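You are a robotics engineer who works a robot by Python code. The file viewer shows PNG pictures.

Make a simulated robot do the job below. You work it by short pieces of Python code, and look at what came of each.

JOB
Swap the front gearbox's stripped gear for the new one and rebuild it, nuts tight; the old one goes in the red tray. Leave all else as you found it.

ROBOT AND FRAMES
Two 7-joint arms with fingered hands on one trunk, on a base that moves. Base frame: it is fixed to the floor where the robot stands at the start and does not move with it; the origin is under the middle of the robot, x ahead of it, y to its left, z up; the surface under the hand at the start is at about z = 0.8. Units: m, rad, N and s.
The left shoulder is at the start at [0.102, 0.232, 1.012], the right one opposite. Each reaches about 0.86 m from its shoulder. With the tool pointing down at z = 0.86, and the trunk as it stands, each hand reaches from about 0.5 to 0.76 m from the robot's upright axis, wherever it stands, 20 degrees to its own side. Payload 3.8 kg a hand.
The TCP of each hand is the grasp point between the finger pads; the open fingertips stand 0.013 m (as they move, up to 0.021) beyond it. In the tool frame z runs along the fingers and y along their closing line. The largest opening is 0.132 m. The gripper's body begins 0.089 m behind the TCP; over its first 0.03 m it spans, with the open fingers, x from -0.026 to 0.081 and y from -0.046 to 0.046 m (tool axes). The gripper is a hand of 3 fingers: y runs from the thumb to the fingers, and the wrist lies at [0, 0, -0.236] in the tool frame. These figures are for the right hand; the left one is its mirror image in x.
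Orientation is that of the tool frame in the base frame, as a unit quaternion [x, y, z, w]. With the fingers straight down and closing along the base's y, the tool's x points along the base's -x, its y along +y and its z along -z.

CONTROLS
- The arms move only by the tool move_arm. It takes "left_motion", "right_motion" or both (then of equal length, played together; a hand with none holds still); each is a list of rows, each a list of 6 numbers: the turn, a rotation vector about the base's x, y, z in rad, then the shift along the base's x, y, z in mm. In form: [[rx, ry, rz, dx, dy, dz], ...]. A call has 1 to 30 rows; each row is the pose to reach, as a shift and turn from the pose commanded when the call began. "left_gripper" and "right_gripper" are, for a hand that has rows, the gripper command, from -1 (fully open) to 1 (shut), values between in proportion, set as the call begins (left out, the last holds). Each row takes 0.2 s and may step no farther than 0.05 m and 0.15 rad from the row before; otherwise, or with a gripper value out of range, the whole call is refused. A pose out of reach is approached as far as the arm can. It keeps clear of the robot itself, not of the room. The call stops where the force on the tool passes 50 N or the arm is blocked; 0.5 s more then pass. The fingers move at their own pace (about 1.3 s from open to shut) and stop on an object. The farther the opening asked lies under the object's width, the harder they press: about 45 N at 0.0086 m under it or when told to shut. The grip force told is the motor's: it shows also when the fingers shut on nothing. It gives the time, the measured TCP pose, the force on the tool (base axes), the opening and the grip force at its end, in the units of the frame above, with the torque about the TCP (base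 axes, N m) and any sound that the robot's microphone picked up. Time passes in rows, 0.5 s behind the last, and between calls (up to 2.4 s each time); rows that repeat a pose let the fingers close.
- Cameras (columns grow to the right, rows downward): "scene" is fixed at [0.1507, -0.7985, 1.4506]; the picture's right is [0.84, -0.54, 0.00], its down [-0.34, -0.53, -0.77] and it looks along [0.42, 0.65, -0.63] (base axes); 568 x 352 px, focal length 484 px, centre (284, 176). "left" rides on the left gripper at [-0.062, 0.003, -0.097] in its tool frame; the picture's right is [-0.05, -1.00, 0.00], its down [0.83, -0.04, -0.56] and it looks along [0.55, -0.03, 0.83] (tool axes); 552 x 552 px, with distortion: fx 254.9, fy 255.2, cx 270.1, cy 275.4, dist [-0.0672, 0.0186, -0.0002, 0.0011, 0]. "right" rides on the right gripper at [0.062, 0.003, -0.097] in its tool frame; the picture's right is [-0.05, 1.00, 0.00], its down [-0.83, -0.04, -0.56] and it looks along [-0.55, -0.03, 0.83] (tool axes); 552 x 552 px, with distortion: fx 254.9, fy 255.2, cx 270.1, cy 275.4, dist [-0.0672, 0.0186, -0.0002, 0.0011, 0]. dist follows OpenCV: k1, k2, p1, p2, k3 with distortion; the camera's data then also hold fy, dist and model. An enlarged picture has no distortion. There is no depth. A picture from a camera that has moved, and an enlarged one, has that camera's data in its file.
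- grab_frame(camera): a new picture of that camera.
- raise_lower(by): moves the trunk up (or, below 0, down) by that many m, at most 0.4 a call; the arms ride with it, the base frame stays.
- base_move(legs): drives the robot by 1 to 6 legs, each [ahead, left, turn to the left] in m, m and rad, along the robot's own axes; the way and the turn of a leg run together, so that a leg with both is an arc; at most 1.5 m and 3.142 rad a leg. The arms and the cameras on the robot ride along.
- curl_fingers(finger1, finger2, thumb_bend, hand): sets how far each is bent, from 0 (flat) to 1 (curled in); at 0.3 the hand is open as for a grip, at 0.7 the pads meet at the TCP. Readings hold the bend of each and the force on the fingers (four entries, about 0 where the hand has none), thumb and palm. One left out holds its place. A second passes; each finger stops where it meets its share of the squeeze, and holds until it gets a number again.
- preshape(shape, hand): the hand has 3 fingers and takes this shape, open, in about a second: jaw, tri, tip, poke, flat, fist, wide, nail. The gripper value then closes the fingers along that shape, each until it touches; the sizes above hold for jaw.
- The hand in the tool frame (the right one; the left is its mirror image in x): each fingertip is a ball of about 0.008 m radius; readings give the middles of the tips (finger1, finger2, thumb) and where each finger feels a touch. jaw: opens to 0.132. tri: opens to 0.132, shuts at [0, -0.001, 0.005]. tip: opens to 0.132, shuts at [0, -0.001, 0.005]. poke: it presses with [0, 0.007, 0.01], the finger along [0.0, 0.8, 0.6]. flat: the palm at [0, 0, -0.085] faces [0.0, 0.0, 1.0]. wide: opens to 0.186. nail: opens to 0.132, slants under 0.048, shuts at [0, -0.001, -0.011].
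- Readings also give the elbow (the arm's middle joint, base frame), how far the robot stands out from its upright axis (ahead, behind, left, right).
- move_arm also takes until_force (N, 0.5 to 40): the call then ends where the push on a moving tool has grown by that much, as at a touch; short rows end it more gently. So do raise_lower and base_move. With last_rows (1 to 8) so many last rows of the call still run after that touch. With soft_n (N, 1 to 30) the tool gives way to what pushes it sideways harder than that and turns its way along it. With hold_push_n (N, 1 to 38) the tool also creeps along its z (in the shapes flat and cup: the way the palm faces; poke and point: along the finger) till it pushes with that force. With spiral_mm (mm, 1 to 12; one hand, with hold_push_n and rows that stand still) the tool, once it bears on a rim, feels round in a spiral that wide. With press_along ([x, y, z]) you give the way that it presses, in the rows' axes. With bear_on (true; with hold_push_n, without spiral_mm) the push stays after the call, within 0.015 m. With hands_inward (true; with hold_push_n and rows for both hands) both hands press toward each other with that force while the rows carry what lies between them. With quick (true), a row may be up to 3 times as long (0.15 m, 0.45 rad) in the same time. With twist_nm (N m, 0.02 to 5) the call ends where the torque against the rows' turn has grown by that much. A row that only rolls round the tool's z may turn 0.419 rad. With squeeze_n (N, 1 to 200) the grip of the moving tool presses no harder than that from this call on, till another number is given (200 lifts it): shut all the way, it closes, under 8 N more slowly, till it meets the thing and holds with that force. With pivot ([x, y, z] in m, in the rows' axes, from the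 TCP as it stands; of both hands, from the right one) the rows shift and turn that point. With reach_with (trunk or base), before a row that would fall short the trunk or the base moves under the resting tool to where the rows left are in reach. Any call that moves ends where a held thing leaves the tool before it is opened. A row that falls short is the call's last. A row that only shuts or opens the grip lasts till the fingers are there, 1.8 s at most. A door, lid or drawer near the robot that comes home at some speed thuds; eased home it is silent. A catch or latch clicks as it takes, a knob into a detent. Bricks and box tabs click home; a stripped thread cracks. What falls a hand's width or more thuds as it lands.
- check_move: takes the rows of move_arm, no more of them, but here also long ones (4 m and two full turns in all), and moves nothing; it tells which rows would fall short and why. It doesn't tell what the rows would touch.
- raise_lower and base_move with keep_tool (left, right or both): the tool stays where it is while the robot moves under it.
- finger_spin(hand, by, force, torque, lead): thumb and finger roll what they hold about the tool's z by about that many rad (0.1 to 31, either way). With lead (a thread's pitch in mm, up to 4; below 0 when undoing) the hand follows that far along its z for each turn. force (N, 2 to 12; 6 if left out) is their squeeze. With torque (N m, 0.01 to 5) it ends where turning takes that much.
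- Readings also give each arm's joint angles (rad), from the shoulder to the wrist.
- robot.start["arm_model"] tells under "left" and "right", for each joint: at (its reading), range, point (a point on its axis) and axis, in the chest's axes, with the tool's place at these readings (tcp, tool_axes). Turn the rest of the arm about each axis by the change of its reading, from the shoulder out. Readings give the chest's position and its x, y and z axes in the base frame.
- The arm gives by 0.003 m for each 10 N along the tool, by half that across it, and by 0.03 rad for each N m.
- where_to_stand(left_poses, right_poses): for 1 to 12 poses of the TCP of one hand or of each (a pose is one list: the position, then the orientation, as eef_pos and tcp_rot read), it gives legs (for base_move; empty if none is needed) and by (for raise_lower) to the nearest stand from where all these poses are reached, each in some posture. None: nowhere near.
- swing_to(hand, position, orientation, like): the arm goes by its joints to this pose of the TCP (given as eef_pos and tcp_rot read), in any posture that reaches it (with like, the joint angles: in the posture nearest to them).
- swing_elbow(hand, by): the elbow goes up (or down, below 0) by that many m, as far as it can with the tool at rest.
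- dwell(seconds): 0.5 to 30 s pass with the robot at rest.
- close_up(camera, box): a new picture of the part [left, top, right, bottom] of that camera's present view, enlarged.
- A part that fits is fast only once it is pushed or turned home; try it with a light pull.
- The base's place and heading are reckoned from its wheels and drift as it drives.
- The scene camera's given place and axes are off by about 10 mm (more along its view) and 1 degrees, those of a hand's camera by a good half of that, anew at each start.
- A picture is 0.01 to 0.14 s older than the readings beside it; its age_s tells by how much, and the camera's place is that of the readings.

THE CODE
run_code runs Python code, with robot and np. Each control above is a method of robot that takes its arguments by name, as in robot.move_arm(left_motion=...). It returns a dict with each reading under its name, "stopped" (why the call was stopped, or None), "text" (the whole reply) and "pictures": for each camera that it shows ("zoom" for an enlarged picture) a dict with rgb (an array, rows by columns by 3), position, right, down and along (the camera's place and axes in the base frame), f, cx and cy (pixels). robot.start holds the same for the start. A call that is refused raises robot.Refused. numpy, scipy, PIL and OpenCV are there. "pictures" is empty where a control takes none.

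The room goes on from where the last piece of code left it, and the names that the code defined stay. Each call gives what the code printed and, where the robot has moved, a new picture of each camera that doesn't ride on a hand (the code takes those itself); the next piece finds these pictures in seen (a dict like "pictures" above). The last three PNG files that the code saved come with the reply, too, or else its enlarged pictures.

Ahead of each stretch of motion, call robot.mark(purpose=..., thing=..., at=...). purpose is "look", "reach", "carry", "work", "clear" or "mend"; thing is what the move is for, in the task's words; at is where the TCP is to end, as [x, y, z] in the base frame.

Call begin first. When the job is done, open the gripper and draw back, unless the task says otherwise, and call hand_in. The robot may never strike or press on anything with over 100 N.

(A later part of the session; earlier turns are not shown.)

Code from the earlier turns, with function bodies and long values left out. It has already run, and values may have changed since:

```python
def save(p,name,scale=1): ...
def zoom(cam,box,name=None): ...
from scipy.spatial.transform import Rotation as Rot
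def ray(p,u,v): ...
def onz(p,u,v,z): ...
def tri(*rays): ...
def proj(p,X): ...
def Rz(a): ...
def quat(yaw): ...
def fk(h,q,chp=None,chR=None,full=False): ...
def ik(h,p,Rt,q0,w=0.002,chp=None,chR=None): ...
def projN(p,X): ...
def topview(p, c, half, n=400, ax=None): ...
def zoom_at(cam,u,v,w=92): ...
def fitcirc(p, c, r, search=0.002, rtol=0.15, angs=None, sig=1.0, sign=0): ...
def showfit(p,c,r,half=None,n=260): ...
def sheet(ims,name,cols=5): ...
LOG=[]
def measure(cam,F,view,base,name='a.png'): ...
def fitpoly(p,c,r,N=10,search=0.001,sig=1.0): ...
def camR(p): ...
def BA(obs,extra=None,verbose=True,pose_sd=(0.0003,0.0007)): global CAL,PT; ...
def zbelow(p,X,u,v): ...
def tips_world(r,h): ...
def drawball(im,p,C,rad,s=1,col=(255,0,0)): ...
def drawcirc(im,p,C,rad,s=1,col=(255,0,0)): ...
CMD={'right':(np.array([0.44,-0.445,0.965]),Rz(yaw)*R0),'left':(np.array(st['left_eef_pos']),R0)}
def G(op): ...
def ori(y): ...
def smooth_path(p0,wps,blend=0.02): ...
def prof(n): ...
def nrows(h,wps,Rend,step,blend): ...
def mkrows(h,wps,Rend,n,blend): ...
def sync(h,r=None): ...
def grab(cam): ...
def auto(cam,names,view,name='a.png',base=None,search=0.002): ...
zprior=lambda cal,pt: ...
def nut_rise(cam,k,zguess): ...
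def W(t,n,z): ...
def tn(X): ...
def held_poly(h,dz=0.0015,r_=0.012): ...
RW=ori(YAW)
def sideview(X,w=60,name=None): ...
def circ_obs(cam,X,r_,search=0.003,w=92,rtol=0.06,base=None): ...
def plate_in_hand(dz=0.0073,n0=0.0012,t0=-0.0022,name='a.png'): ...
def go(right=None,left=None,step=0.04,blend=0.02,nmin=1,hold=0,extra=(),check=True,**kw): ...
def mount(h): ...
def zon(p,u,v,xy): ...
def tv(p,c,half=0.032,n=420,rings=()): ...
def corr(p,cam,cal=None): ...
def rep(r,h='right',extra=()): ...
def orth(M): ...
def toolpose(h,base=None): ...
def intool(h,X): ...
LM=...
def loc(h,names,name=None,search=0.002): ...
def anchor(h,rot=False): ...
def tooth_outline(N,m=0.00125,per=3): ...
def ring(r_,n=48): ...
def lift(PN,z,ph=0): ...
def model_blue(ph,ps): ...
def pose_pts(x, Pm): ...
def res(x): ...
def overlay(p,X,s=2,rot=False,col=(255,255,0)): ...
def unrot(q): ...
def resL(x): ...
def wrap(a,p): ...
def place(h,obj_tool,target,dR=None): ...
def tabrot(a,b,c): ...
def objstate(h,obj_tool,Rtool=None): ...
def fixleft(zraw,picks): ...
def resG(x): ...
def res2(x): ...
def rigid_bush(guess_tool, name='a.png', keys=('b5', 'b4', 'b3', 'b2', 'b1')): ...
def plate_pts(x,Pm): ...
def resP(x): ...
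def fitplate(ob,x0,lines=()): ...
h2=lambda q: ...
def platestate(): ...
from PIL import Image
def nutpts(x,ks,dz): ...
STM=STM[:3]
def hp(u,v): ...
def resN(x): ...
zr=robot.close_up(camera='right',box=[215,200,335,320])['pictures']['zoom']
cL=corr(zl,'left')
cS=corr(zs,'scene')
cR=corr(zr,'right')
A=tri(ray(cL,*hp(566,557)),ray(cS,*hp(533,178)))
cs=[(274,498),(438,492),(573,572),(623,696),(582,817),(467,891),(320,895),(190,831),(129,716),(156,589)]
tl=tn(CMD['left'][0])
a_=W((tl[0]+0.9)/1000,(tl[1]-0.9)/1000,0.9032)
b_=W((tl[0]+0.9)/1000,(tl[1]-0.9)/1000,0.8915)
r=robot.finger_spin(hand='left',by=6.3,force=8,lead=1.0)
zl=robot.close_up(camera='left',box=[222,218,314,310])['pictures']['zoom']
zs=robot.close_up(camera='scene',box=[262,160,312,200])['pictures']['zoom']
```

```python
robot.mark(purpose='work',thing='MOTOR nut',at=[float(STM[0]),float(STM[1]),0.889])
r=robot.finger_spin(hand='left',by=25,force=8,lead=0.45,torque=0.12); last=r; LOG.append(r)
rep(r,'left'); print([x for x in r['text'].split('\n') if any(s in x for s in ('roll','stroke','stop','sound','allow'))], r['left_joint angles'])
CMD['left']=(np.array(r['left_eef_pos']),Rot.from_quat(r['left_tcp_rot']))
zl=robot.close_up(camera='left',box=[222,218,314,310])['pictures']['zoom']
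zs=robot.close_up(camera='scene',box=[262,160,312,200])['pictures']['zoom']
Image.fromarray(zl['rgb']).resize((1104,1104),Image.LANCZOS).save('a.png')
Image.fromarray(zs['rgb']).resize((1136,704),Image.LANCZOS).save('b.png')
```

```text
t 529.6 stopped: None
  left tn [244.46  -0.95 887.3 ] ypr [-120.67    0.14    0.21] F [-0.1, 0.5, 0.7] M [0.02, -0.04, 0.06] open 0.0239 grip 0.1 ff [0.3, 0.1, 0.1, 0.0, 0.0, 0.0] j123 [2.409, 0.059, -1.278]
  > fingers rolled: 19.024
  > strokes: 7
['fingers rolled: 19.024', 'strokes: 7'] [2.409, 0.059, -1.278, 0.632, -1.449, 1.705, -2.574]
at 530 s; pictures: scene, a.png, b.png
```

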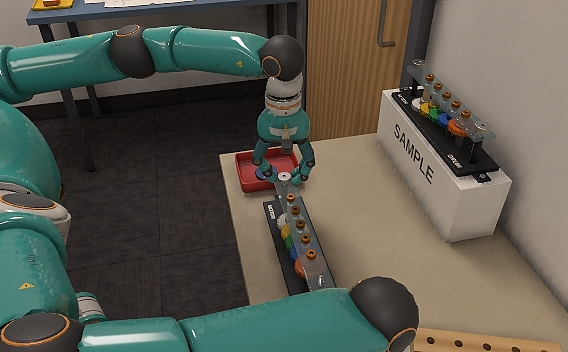

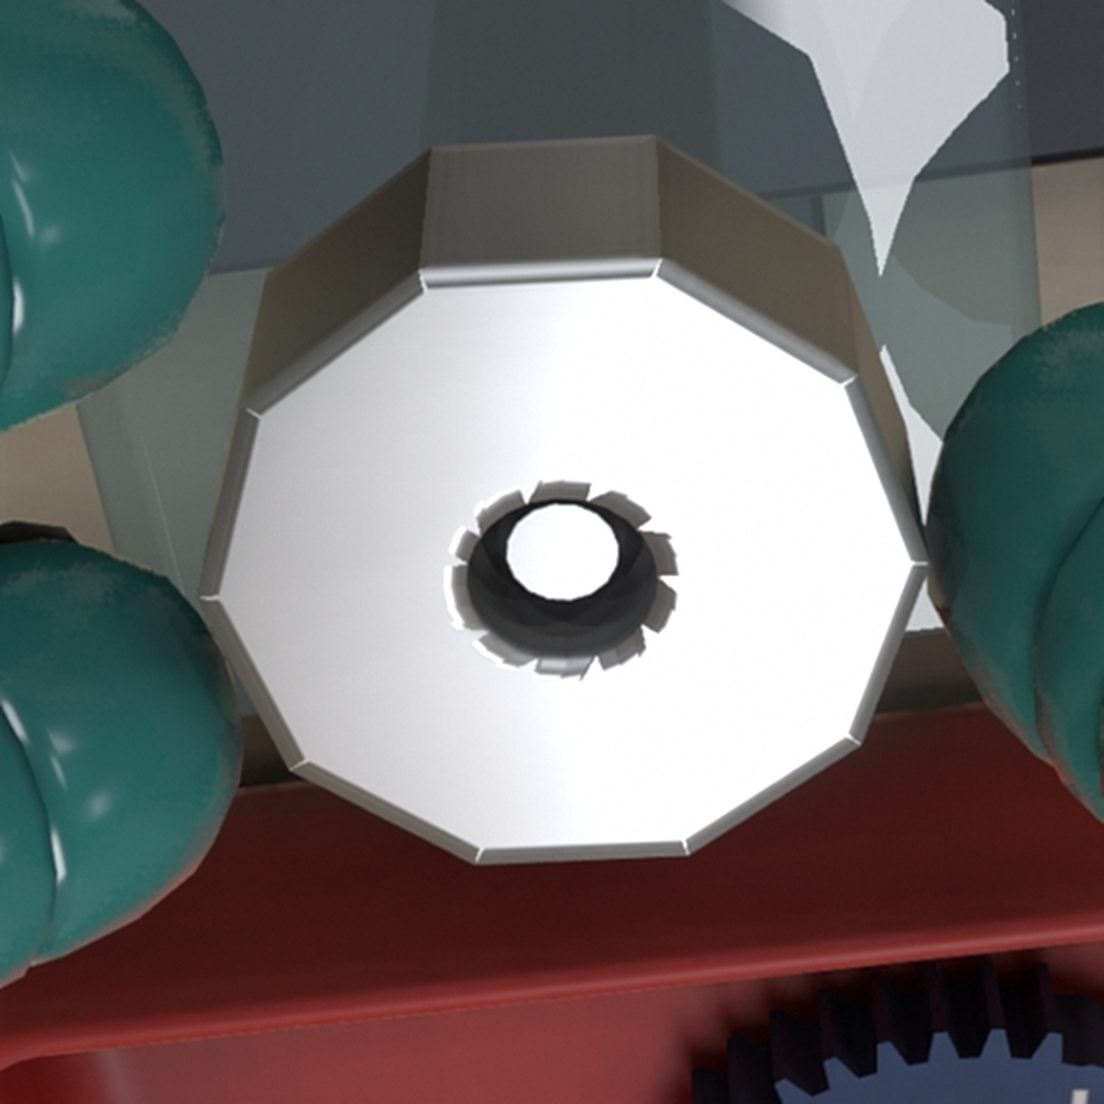

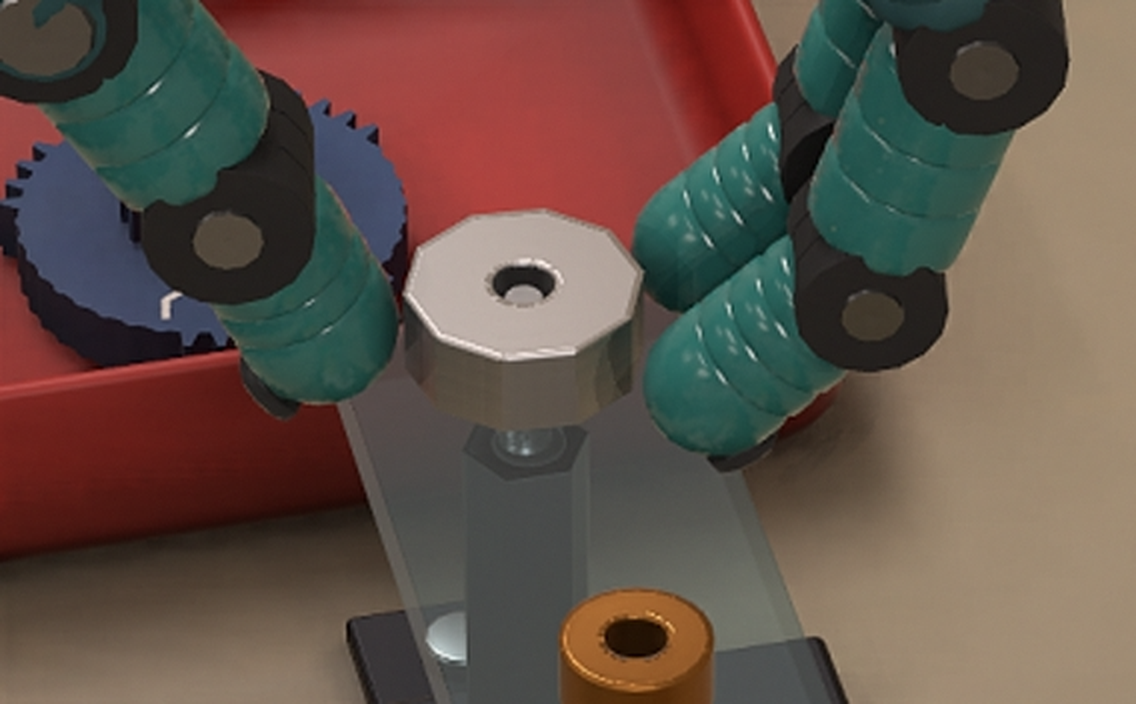

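```python
def rows_move(h,rows,**kw):
    r=robot.move_arm(**{h+'_motion':[[float(x) for x in row] for row in rows]},**kw)
    global last
    last=r; LOG.append(r); rep(r,h)
    return r
robot.mark(purpose='work',thing='MOTOR nut',at=[float(STM[0]),float(STM[1]),0.8895])
back=np.radians(108)
rows=[[0,0,0.1,0,0,1.8]]+[[0,0,0.1+(back-0.1)*(i+1)/5,0,0,1.8] for i in range(5)]
r=rows_move('left',rows)
print(r['left_joint angles'],[x for x in r['text'].split('\n') if 'allow' in x])
zl=robot.close_up(camera='left',box=[222,218,314,310])['pictures']['zoom']
Image.fromarray(zl['rgb']).resize((1104,1104),Image.LANCZOS).save('a.png')
r=rows_move('left',[[0,0,0,0,0,0]],left_gripper=1,squeeze_n=20)
print(r['left_fingertips'],r.get('left_touch'))
zl=robot.close_up(camera='left',box=[222,218,314,310])['pictures']['zoom']
zs=robot.close_up(camera='scene',box=[262,160,312,200])['pictures']['zoom']
Image.fromarray(zl['rgb']).resize((1104,1104),Image.LANCZOS).save('b.png')
Image.fromarray(zs['rgb']).resize((1136,704),Image.LANCZOS).save('c.png')
ZS_pre=zs; ZL_pre=zl
```

```text
t 531.2 stopped: None
  left tn [244.35  -0.38 888.6 ] ypr [-12.63   0.13   0.1 ] F [0.4, 0.7, -0.3] M [0.01, -0.01, 0.02] open 0.0236 grip 0.1 ff [0.0, 0.0, 0.0, 0.0, 0.0, 0.0] j123 [2.428, 0.056, -1.319]
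[2.428, 0.056, -1.319, 0.613, -1.401, 1.696, -0.7] ["left joints allow a turn about the tool's z of: [2.269, -3.665]"]
t 532.5 stopped: None
  left tn [243.02  -0.23 889.  ] ypr [-12.86   0.13   0.1 ] F [-0.3, -1.2, -0.6] M [-0.02, -0.01, 0.03] open 0.0168 grip 19.9 ff [9.1, 8.6, 0.1, 0.1, 19.0, 0.1] j123 [2.428, 0.054, -1.319]
[[-0.0123, 0.0146, 0.0046], [0.012, 0.014, 0.0043], [-0.0001, -0.0177, 0.0038]] [[-0.0093, 0.0109, 0.0046], [0.0074, 0.01, 0.005], [0.0002, -0.0115, 0.004]]
at 533 s; pictures: scene, a.png, b.png, c.png
```

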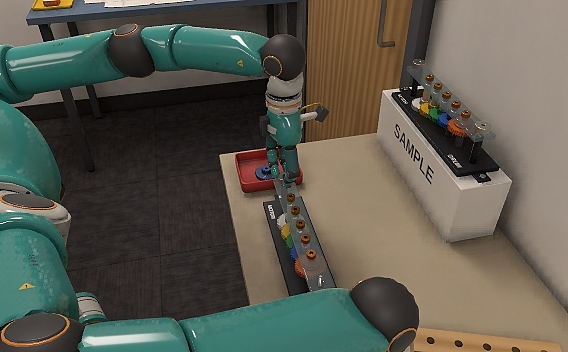

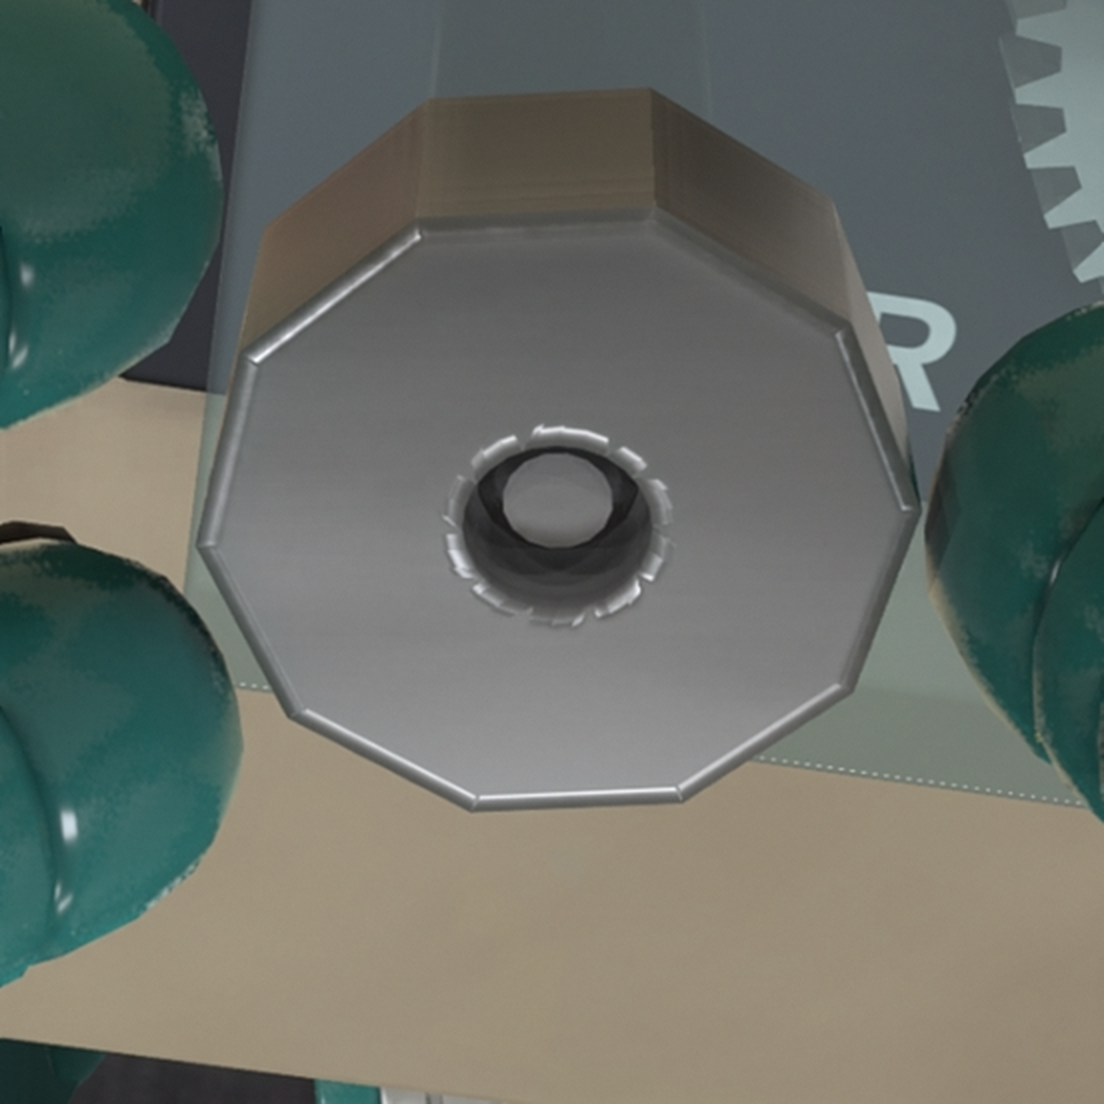

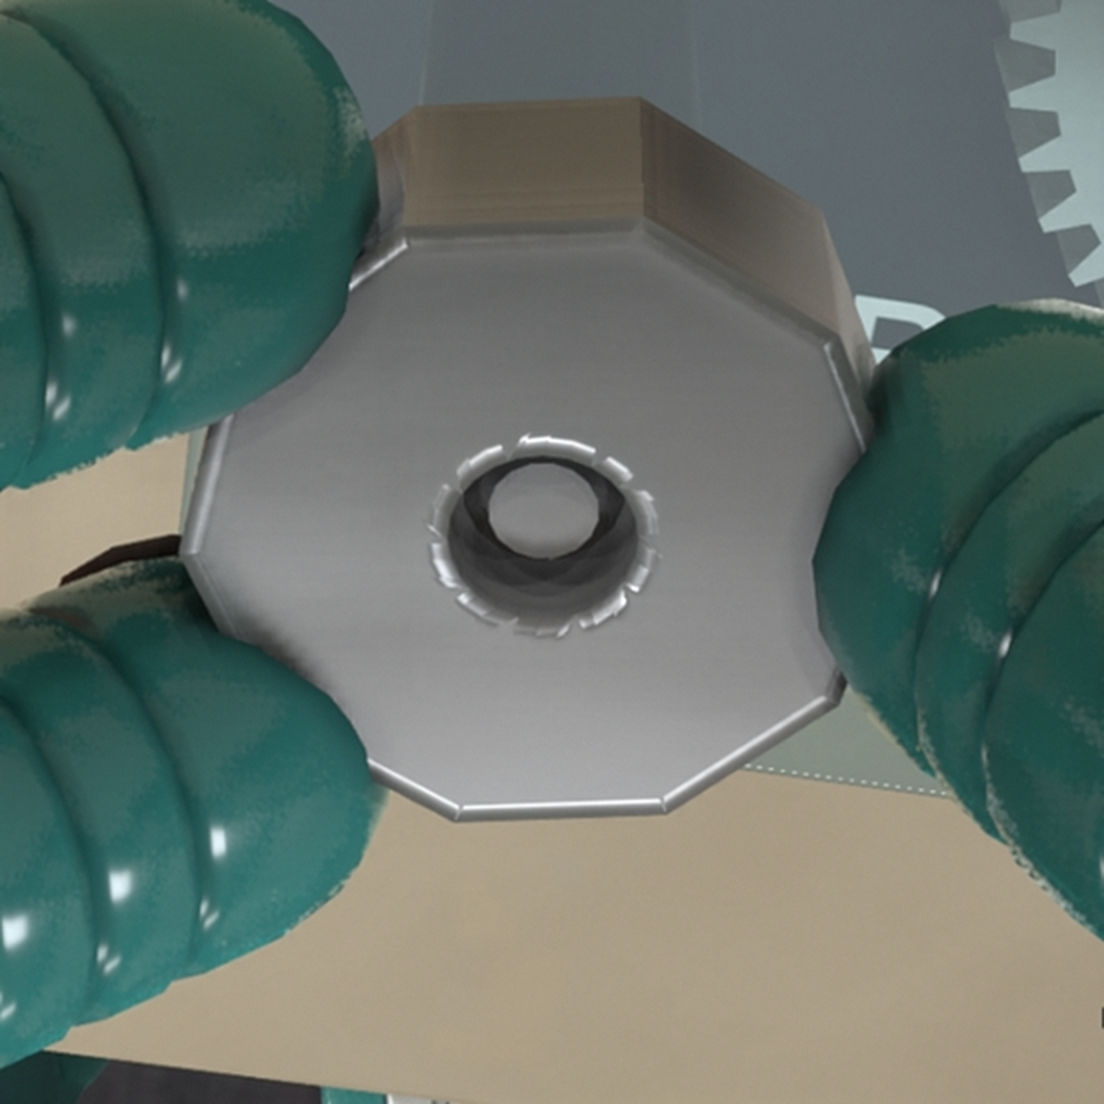

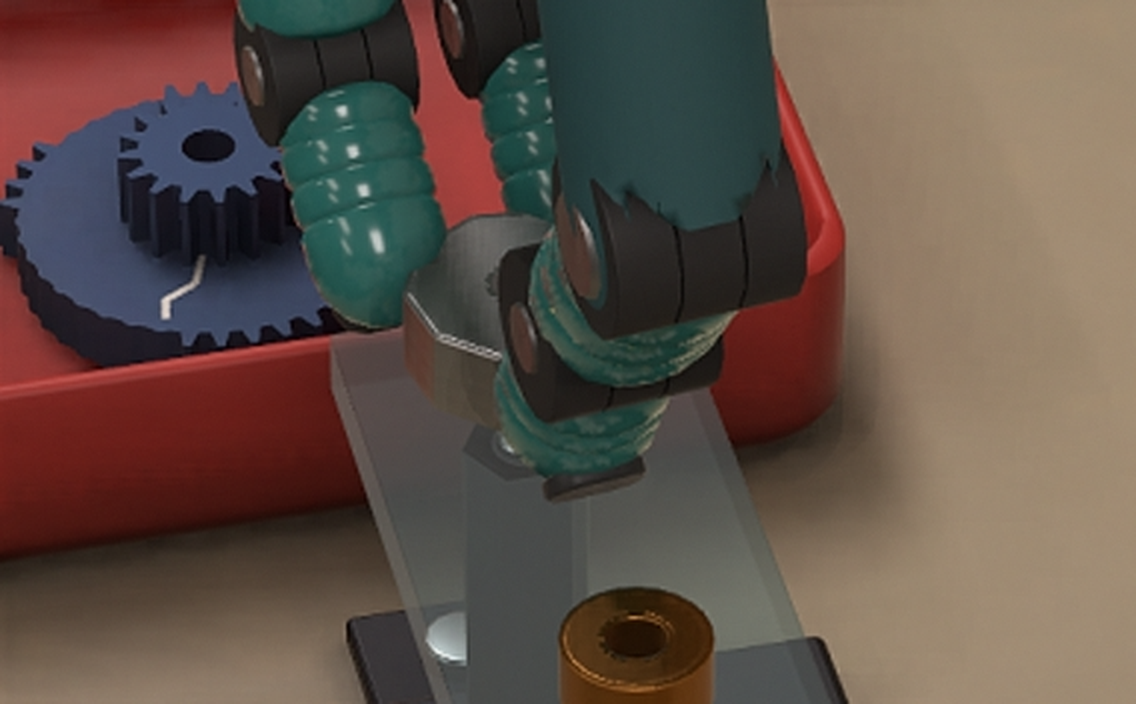

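```python
robot.mark(purpose='work',thing='MOTOR nut',at=[float(STM[0]),float(STM[1]),0.889])
rows=[[0,0,-0.04*(i+1),0,0,0] for i in range(25)]
r=rows_move('left',rows,twist_nm=0.3)
print(r['left_fingertips'],r.get('left_touch'),[x for x in r['text'].split('\n') if 'sound' in x or 'stop' in x])
zl=robot.close_up(camera='left',box=[222,218,314,310])['pictures']['zoom']
zs=robot.close_up(camera='scene',box=[262,160,312,200])['pictures']['zoom']
Image.fromarray(zl['rgb']).resize((1104,1104),Image.LANCZOS).save('b.png')
Image.fromarray(zs['rgb']).resize((1136,704),Image.LANCZOS).save('c.png')
```

```text
t 537.8 stopped: None
  left tn [243.52  -0.62 889.1 ] ypr [-69.64   0.48   0.09] F [-2.0, 1.7, 0.3] M [0.0, 0.03, 0.15] open 0.0169 grip 19.7 ff [9.5, 10.8, 0.0, 0.1, 19.2, 0.0] j123 [2.421, 0.051, -1.297]
[[-0.0123, 0.0146, 0.0046], [0.012, 0.014, 0.0043], [-0.0001, -0.0177, 0.0038]] [[-0.0086, 0.0112, 0.0053], [0.0083, 0.0108, 0.0048], [0.0006, -0.0106, 0.0045]] []
at 538 s; pictures: scene, b.png, c.png
```

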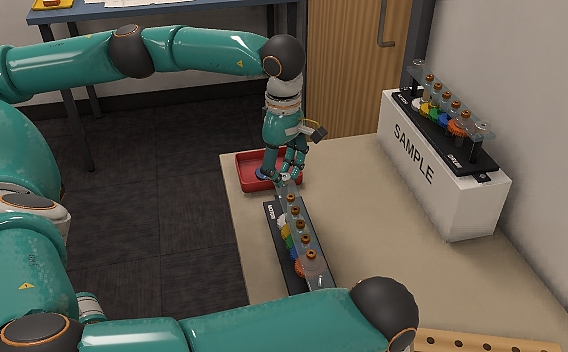

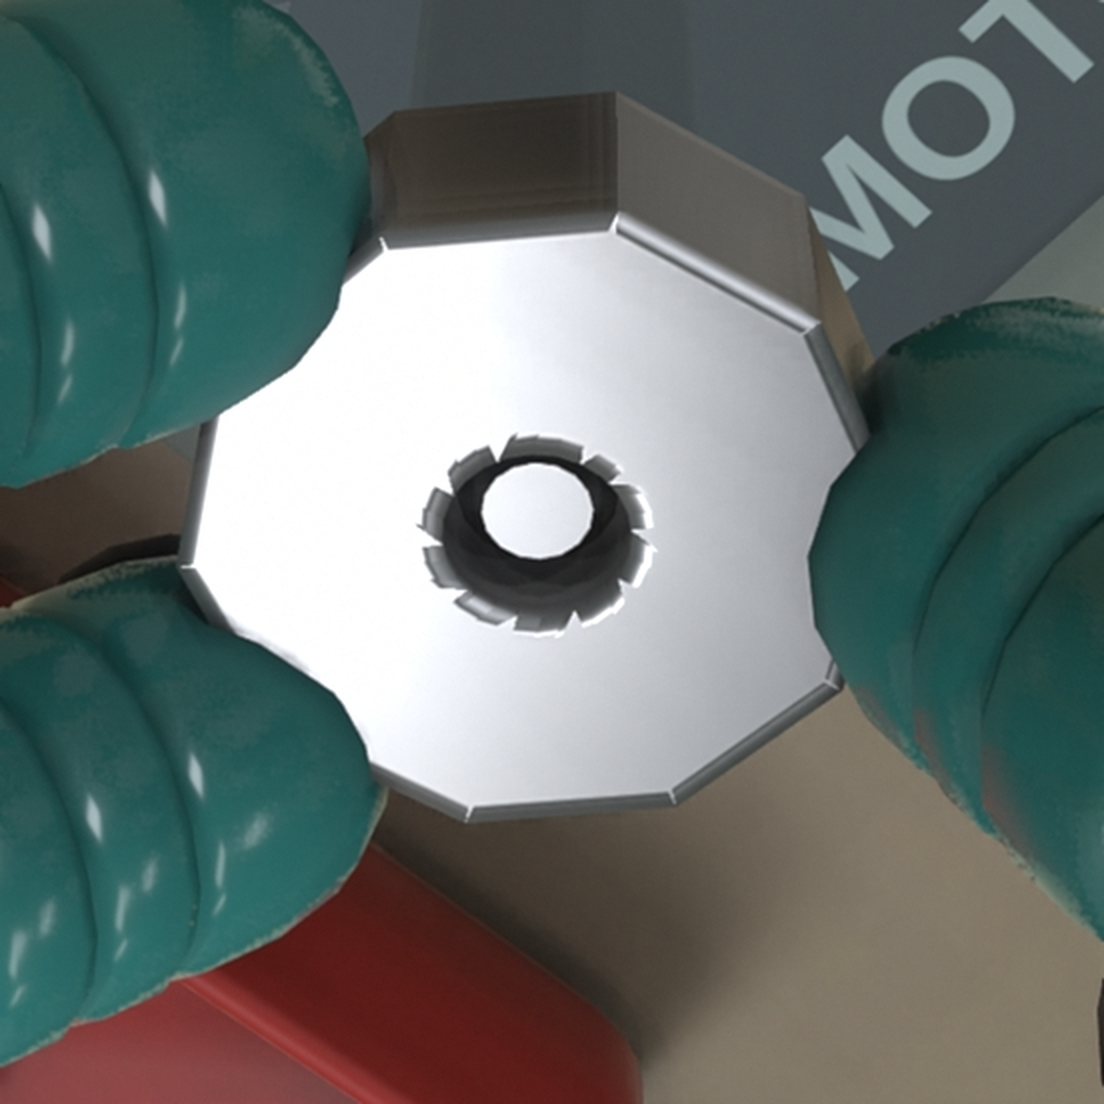

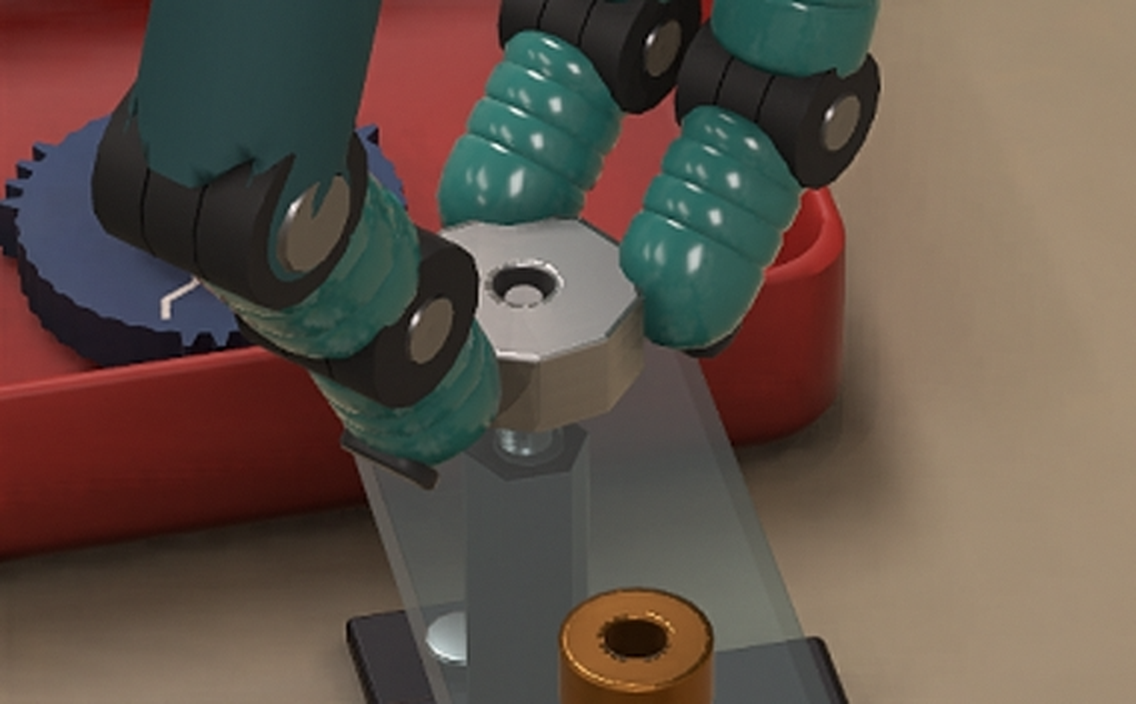

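```python
robot.mark(purpose='work',thing='MOTOR nut',at=[float(STM[0]),float(STM[1]),0.889])
rows=[[0,0,-0.04*(i+1),0,0,0] for i in range(28)]
r=rows_move('left',rows,twist_nm=0.14)
print(r['left_fingertips'],r.get('left_touch'),[x for x in r['text'].split('\n') if 'sound' in x or 'stop' in x or 'allow' in x])
zl=robot.close_up(camera='left',box=[222,218,314,310])['pictures']['zoom']
zs=robot.close_up(camera='scene',box=[262,160,312,200])['pictures']['zoom']
Image.fromarray(zl['rgb']).resize((1104,1104),Image.LANCZOS).save('b.png')
Image.fromarray(zs['rgb']).resize((1136,704),Image.LANCZOS).save('c.png')
```

```text
t 546.8 stopped: None
  left tn [248.36   1.06 888.5 ] ypr [-133.59    0.66   -0.09] F [1.4, 5.3, 0.4] M [0.02, -0.01, 0.08] open 0.0175 grip 20.1 ff [11.8, 7.0, 0.1, 0.1, 17.6, 0.0] j123 [2.41, 0.061, -1.278]
[[-0.0119, 0.0174, 0.0048], [0.0123, 0.0109, 0.0049], [-0.0001, -0.0177, 0.0038]] [[-0.0106, 0.0118, 0.0056], [0.007, 0.0081, 0.0047], [-0.0017, -0.0119, 0.0036]] ["left joints allow a turn about the tool's z of: [0.175, -5.76]"]
at 547 s; pictures: scene, b.png, c.png
```

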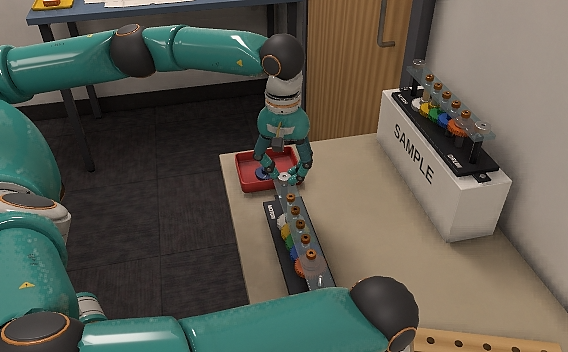

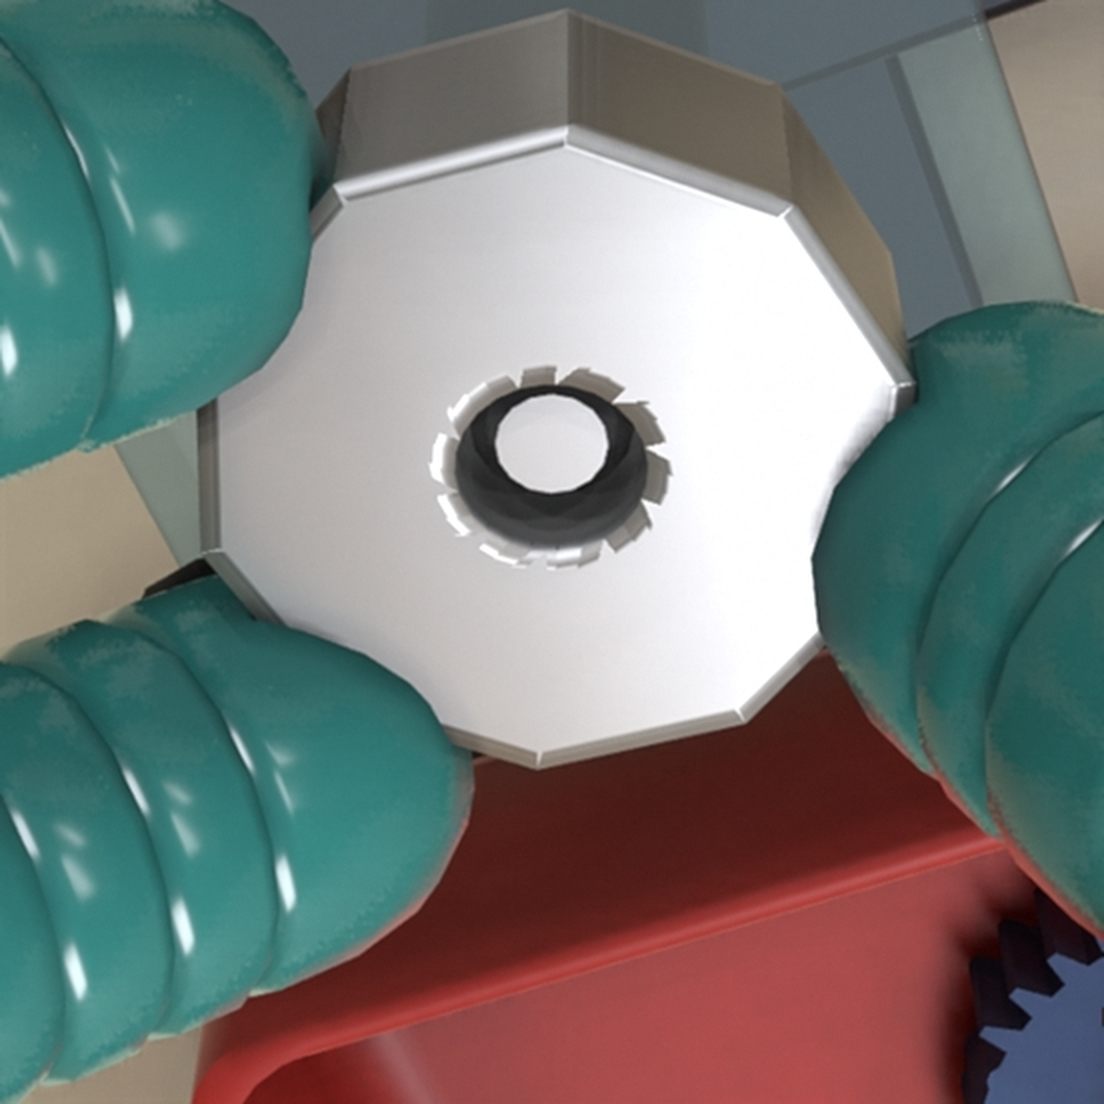

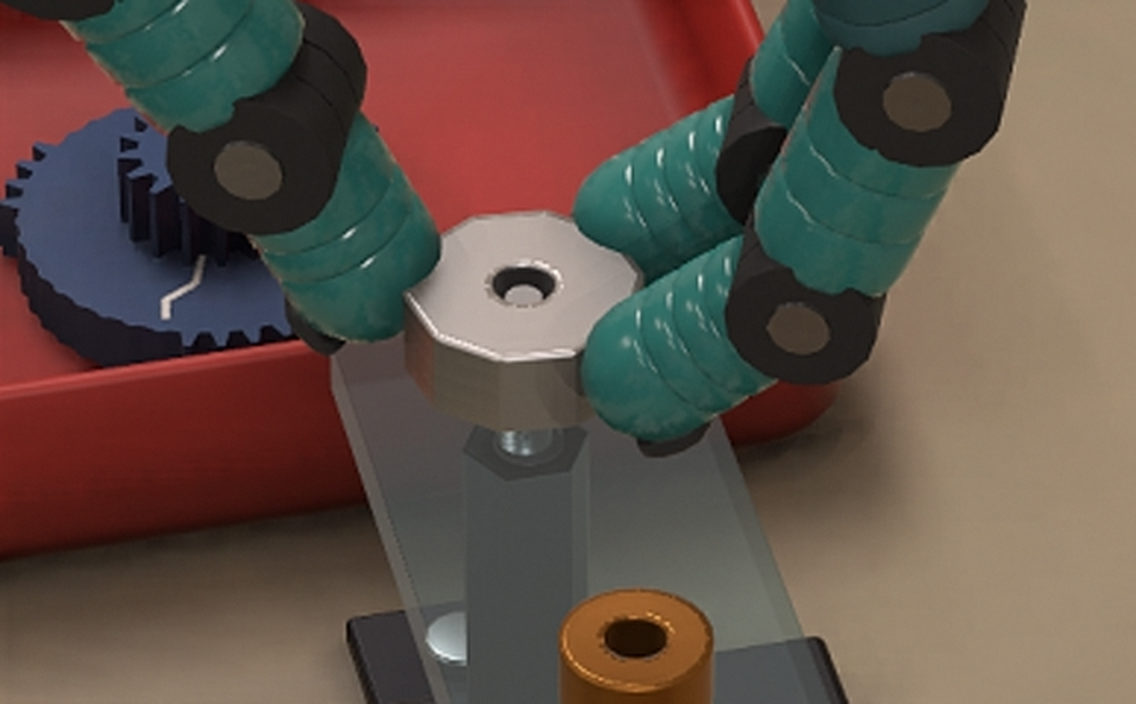

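```python
base=set(LOG[0].keys())
for d in LOG[-8:]: print(d['time'],{k:d[k] for k in d if k not in base and 'touch' not in k and k!='pictures'})
print(G(0),G(0.04))
CMD['left']=(np.array([STM[0],STM[1],0.889]),Rot.from_quat(last['left_tcp_rot']))
# right hand: where is the nut now
zr=robot.close_up(camera='right',box=[215,200,335,320])['pictures']['zoom']; cR=corr(zr,'right')
fp=fitpoly(cR,W(-0.188,-0.001,0.814),0.0122,search=0.003); pR,RR=toolpose('right')
off=RR.inv().apply(fp[0]-pR)*1000; print('nut in tool',off,fp[1],tn(fp[0]),tn(pR))
Image.fromarray(zr['rgb']).resize((1104,1104),Image.LANCZOS).save('a.png')
```

```text
531.2 {"left joints allow a turn about the tool's z of": [2.269, -3.665]}
531.2 {"left joints allow a turn about the tool's z of": [2.269, -3.665]}
532.5 {'left_mean force': [-0.26, -1.19, 0.21], 'right_mean force': [0.03, 0.05, -0.01], "left joints allow a turn about the tool's z of": [2.269, -3.665]}
532.5 {'left_mean force': [-0.26, -1.19, 0.21], 'right_mean force': [0.03, 0.05, -0.01], "left joints allow a turn about the tool's z of": [2.269, -3.665]}
537.8 {"left joints allow a turn about the tool's z of": [1.222, -4.712]}
537.8 {"left joints allow a turn about the tool's z of": [1.222, -4.712]}
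546.8 {"left joints allow a turn about the tool's z of": [0.175, -5.76]}
546.8 {"left joints allow a turn about the tool's z of": [0.175, -5.76]}
1.0 0.3939393939393939
nut in tool [-1.9968 -0.3089  1.4375] 0.011744974155137353 [-187.94   -1.17  814.  ] [-189.95   -0.99  815.45]
at 547 s; pictures: a.png
```

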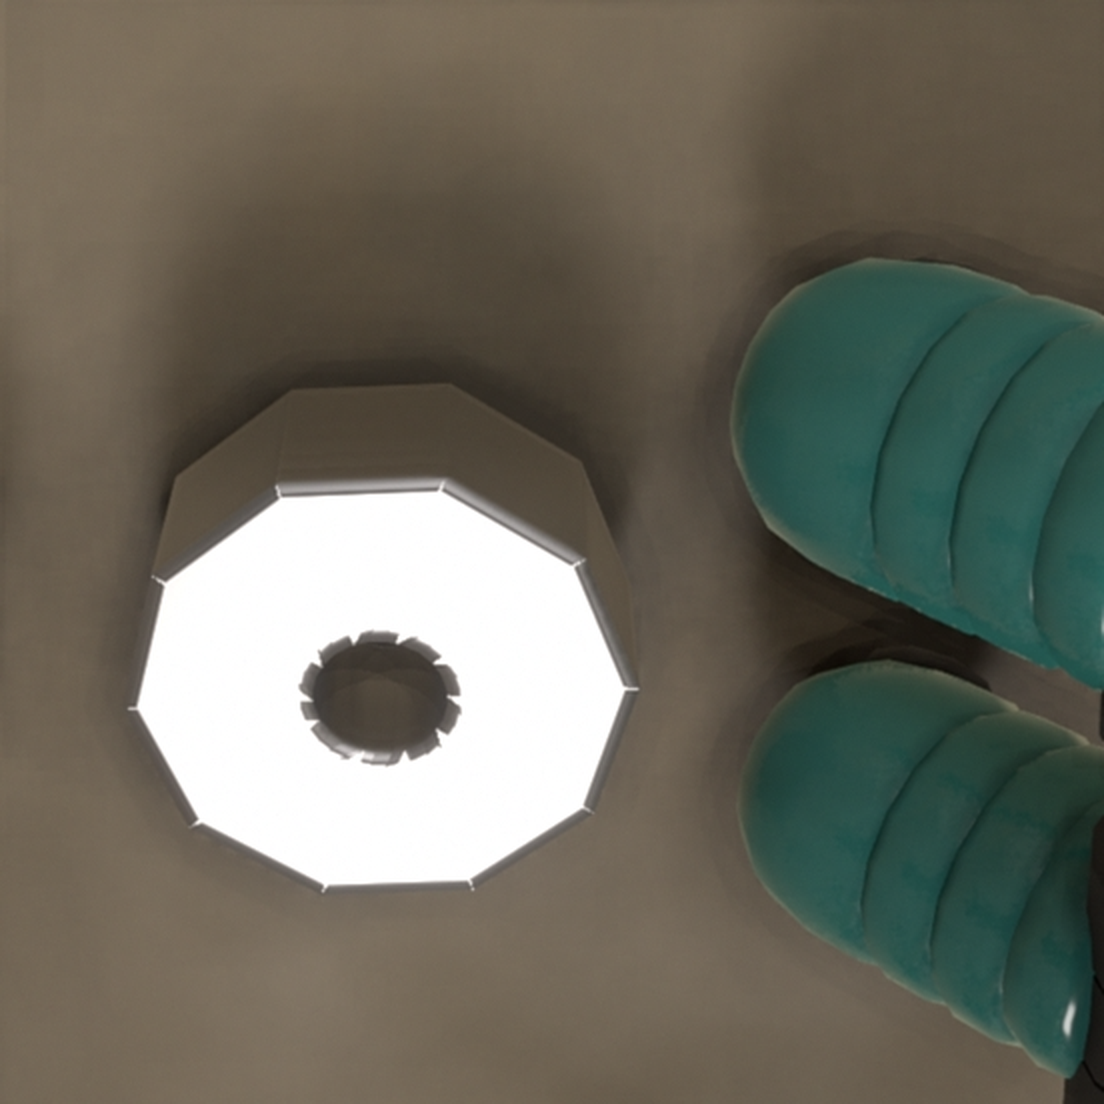

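```python
pr_,Rr_=CMD['right']
rt=pr_+Rr_.apply([-0.0018,-0.0002,0])
robot.mark(purpose='reach',thing='DRUM nut (right hand); left hand lets go of the MOTOR nut',at=[float(x) for x in rt])
r=go(right=dict(p=[rt],R=Rr_,op=0.0),left=dict(p=[CMD['left'][0]],R=CMD['left'][1],op=0.042),nmin=1,hold=4,squeeze_n=10)
print(r['right_fingertips'],r.get('right_touch'))
zr=robot.close_up(camera='right',box=[215,200,335,320])['pictures']['zoom']
Image.fromarray(zr['rgb']).resize((1104,1104),Image.LANCZOS).save('a.png')
zl=robot.close_up(camera='left',box=[200,190,340,330])['pictures']['zoom']
Image.fromarray(zl['rgb']).resize((1104,1104),Image.LANCZOS).save('b.png')
```

```text
t 549.1 stopped: None
  right tn [-188.42    0.36  815.6 ] ypr [84.32  0.25  0.07] F [0.0, 0.3, 0.5] M [-0.03, -0.01, -0.01] open 0.0178 grip 10.2 ff [2.5, 3.2, 0.0, 0.0, 6.1, 0.0] j123 [1.585, 2.147, -1.344]
  left tn [248.32   0.65 887.5 ] ypr [-133.69    0.66   -0.09] F [0.0, 0.3, 0.3] M [-0.01, -0.01, 0.0] open 0.0424 grip 0.3 ff [0.0, 0.0, 0.1, 0.0, 0.0, 0.1] j123 [2.409, 0.066, -1.279]
[[0.0121, 0.0172, 0.0042], [-0.0117, 0.0158, 0.0051], [0.0, -0.0169, 0.0046]] [[0.0082, 0.0127, 0.0045], [-0.0082, 0.0108, 0.0045], [0.001, -0.0101, 0.0038]]
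at 549 s; pictures: scene, a.png, b.png
```

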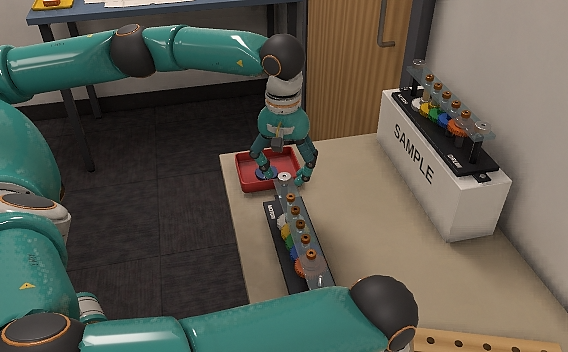

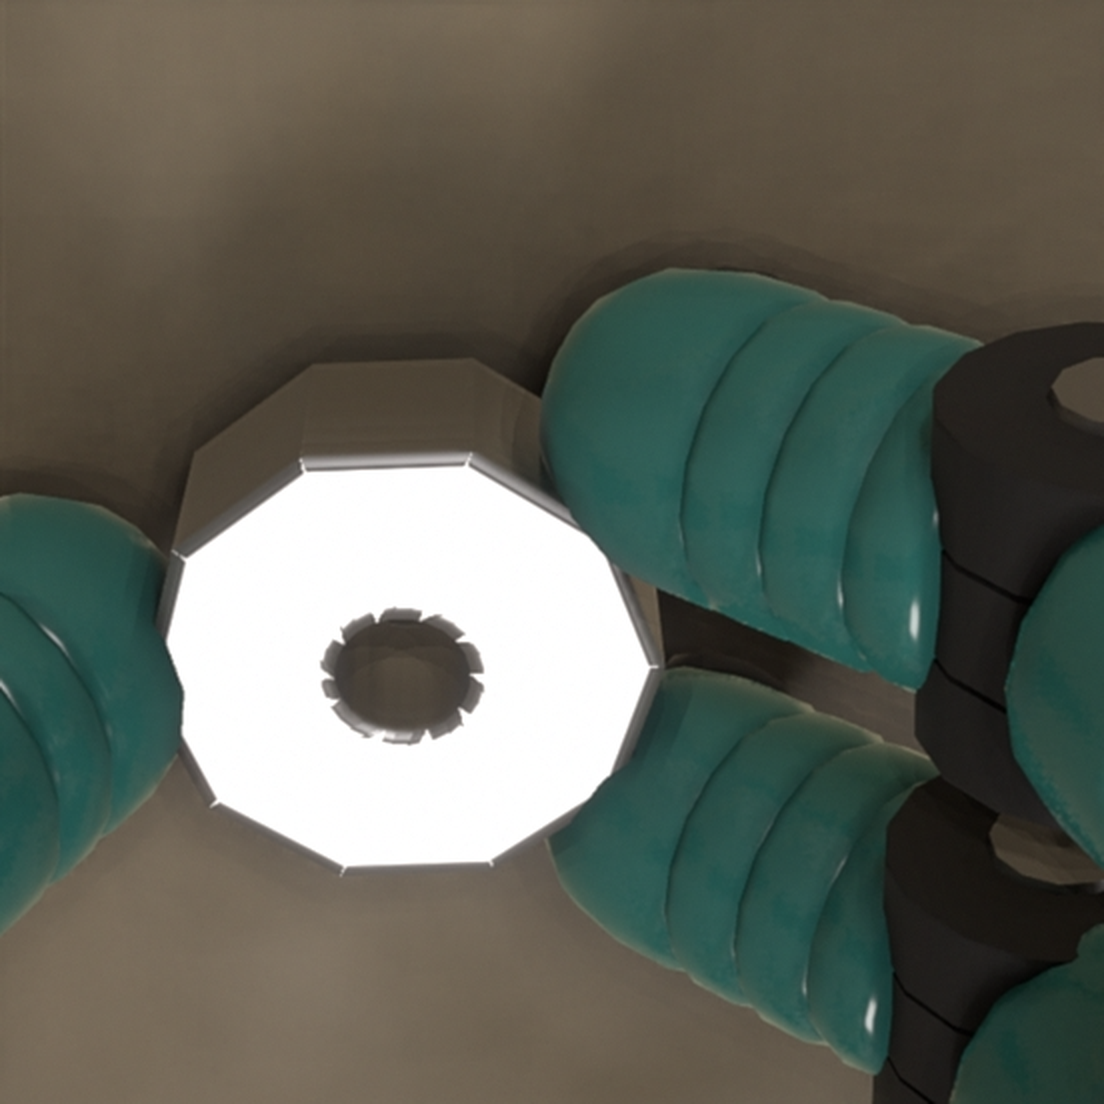

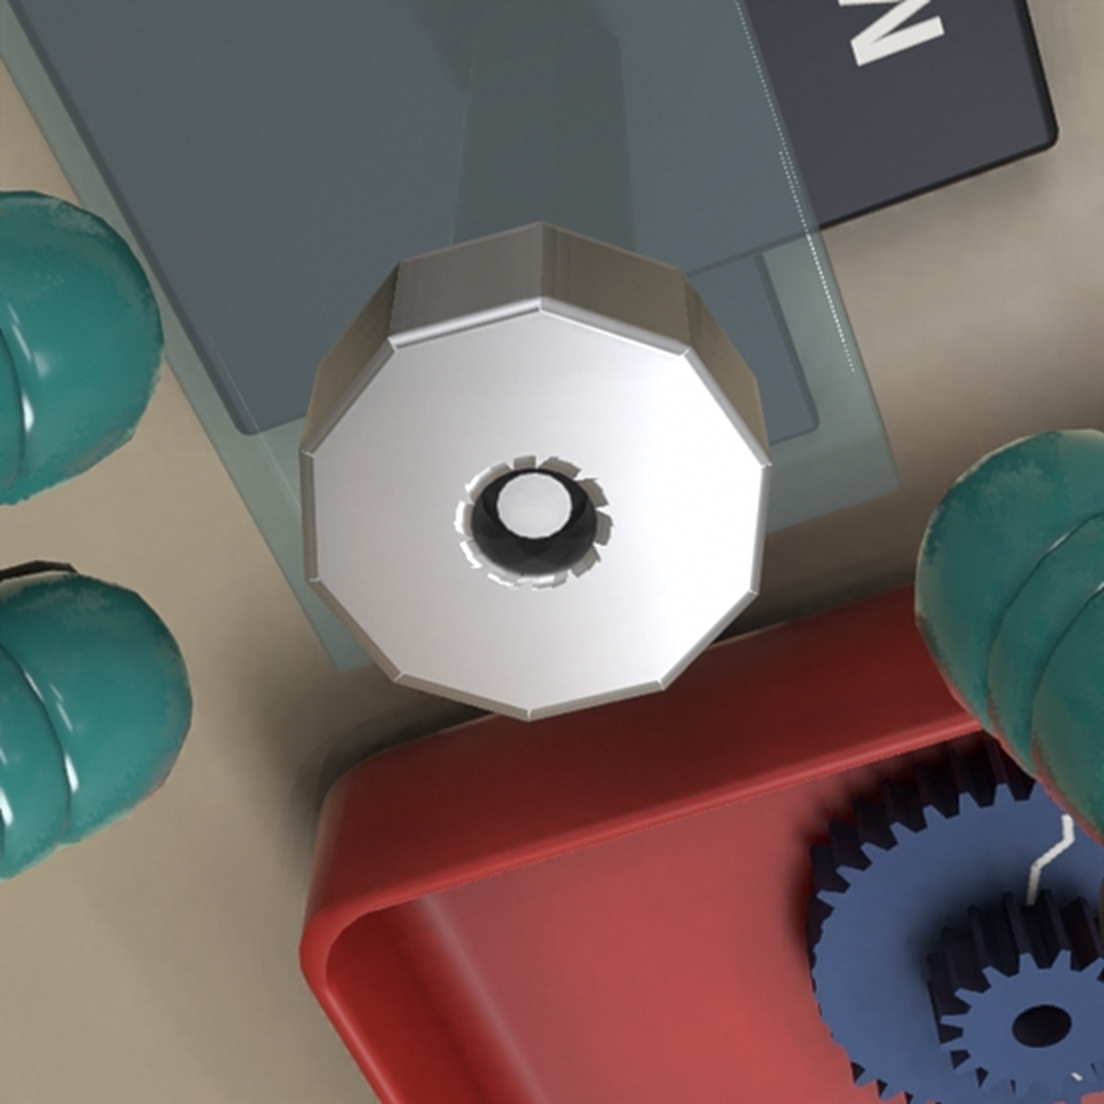

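```python
N=28
def trap(N,a=0.12):
    s=np.linspace(0,1,2001); v=np.clip(np.minimum(s,1-s)/a,0,1); c=np.cumsum(v); c/=c[-1]
    return np.interp(np.arange(1,N+1)/N,s,c)
def bez(P,N,a=0.3):
    u=np.linspace(0,1,800)[:,None]; C=(1-u)**3*P[0]+3*(1-u)**2*u*P[1]+3*(1-u)*u**2*P[2]+u**3*P[3]
    L_=np.r_[0,np.cumsum(np.linalg.norm(np.diff(C,axis=0),axis=1))]
    s=trap(N,a)*L_[-1]
    return np.c_[[np.interp(s,L_,C[:,k]) for k in range(3)]].T
pl0=np.array(last['left_eef_pos']); pl3=np.array([0.47,0.14,0.95])
PL=bez([pl0,pl0+[0,0,0.10],pl0+[0,0.02,0.07],pl3],N)
yawL=np.radians(70.4+133.69)*trap(N)
pr0=CMD['right'][0]; pr3=W(0,0,0.933)
PR=bez([pr0,pr0+[0,0,0.10],W(-0.13,0,0.945),pr3],N)
yawR=np.radians(72)*trap(N,0.3)
rowsL=[[0,0,float(y)]+[float(x) for x in (p_-pl0)*1000] for y,p_ in zip(yawL,PL)]
rowsR=[[0,0,float(y)]+[float(x) for x in (p_-pr0)*1000] for y,p_ in zip(yawR,PR)]
print(np.diff(np.r_[0,yawL]).max(), np.round([tn(p_) for p_ in PR[::3]]), np.round([tn(p_) for p_ in PL[:9]]))
ck=robot.check_move(left_motion=rowsL,right_motion=rowsR); print(ck['text'])
```

```text
0.1445634119478587 [[-188.   -1.  817.]
 [-187.   -1.  829.]
 [-184.   -1.  855.]
 [-170.   -0.  890.]
 [-141.   -0.  917.]
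 [-103.   -0.  931.]
 [ -64.   -0.  935.]
 [ -28.   -0.  935.]
 [  -7.   -0.  934.]
 [   0.    0.  933.]] [[248.   1. 889.]
 [248.   1. 892.]
 [248.   1. 898.]
 [249.   1. 906.]
 [249.   0. 916.]
 [251.  -1. 929.]
 [257.  -4. 943.]
 [268. -10. 953.]
 [284. -19. 958.]]
every row is in reach
left fingertips at the last pose, as now bent (base frame): [[0.445, 0.157, 0.946], [0.436, 0.135, 0.946], [0.495, 0.126, 0.947]]
right fingertips at the last pose, as now bent (base frame): [[0.452, -0.437, 0.927], [0.431, -0.426, 0.927], [0.455, -0.401, 0.928]]
at 549 s; pictures: scene
```

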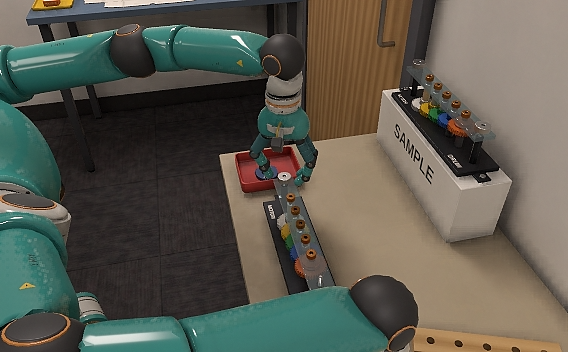

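```python
robot.mark(purpose='carry',thing='DRUM nut (right hand); left hand draws back',at=[float(x) for x in pr3])
r=robot.move_arm(left_motion=rowsL,right_motion=rowsR); last=r; rep(r,'right'); rep(r,'left')
CMD['right']=(pr3,Rot.from_rotvec([0,0,np.radians(72)])*CMD['right'][1]); CMD['left']=(pl3,RW)
print(r['right_joint angles'],[x for x in r['text'].split('\n') if 'allow' in x])
save(grab('right'),'a.png',2)
STD=np.array(LM['studD'][0])
im=sideview(W(0,0,0.905),40,'b.png')
zs=robot.close_up(camera='scene',box=[296,235,356,295])['pictures']['zoom']
Image.fromarray(zs['rgb']).resize((1136,704),Image.LANCZOS).save('c.png')
```

```text
t 555.2 stopped: None
  right tn [ -1.3    0.36 932.2 ] ypr [156.21   0.14   0.09] F [0.6, 0.8, -0.7] M [0.03, 0.0, -0.04] open 0.0178 grip 7.0 ff [3.5, 3.2, 0.0, 0.0, 6.4, 0.0] j123 [1.749, 1.848, -0.859]
t 555.2 stopped: None
  left tn [ 525.07 -166.33  952.5 ] ypr [70.21  0.09  0.07] F [-1.0, -0.7, 0.1] M [0.02, 0.03, 0.01] open 0.0425 grip 0.1 ff [0.1, 0.1, 0.0, 0.1, 0.0, 0.0] j123 [2.417, 1.197, -1.372]
[1.749, 1.848, -0.859, 1.836, -1.25, 1.792, -0.632] ["left joints allow a turn about the tool's z of: [4.014, -2.269]", "right joints allow a turn about the tool's z of: [3.491, -2.269]"]
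at 555 s; pictures: scene, a.png, b.png, c.png
```

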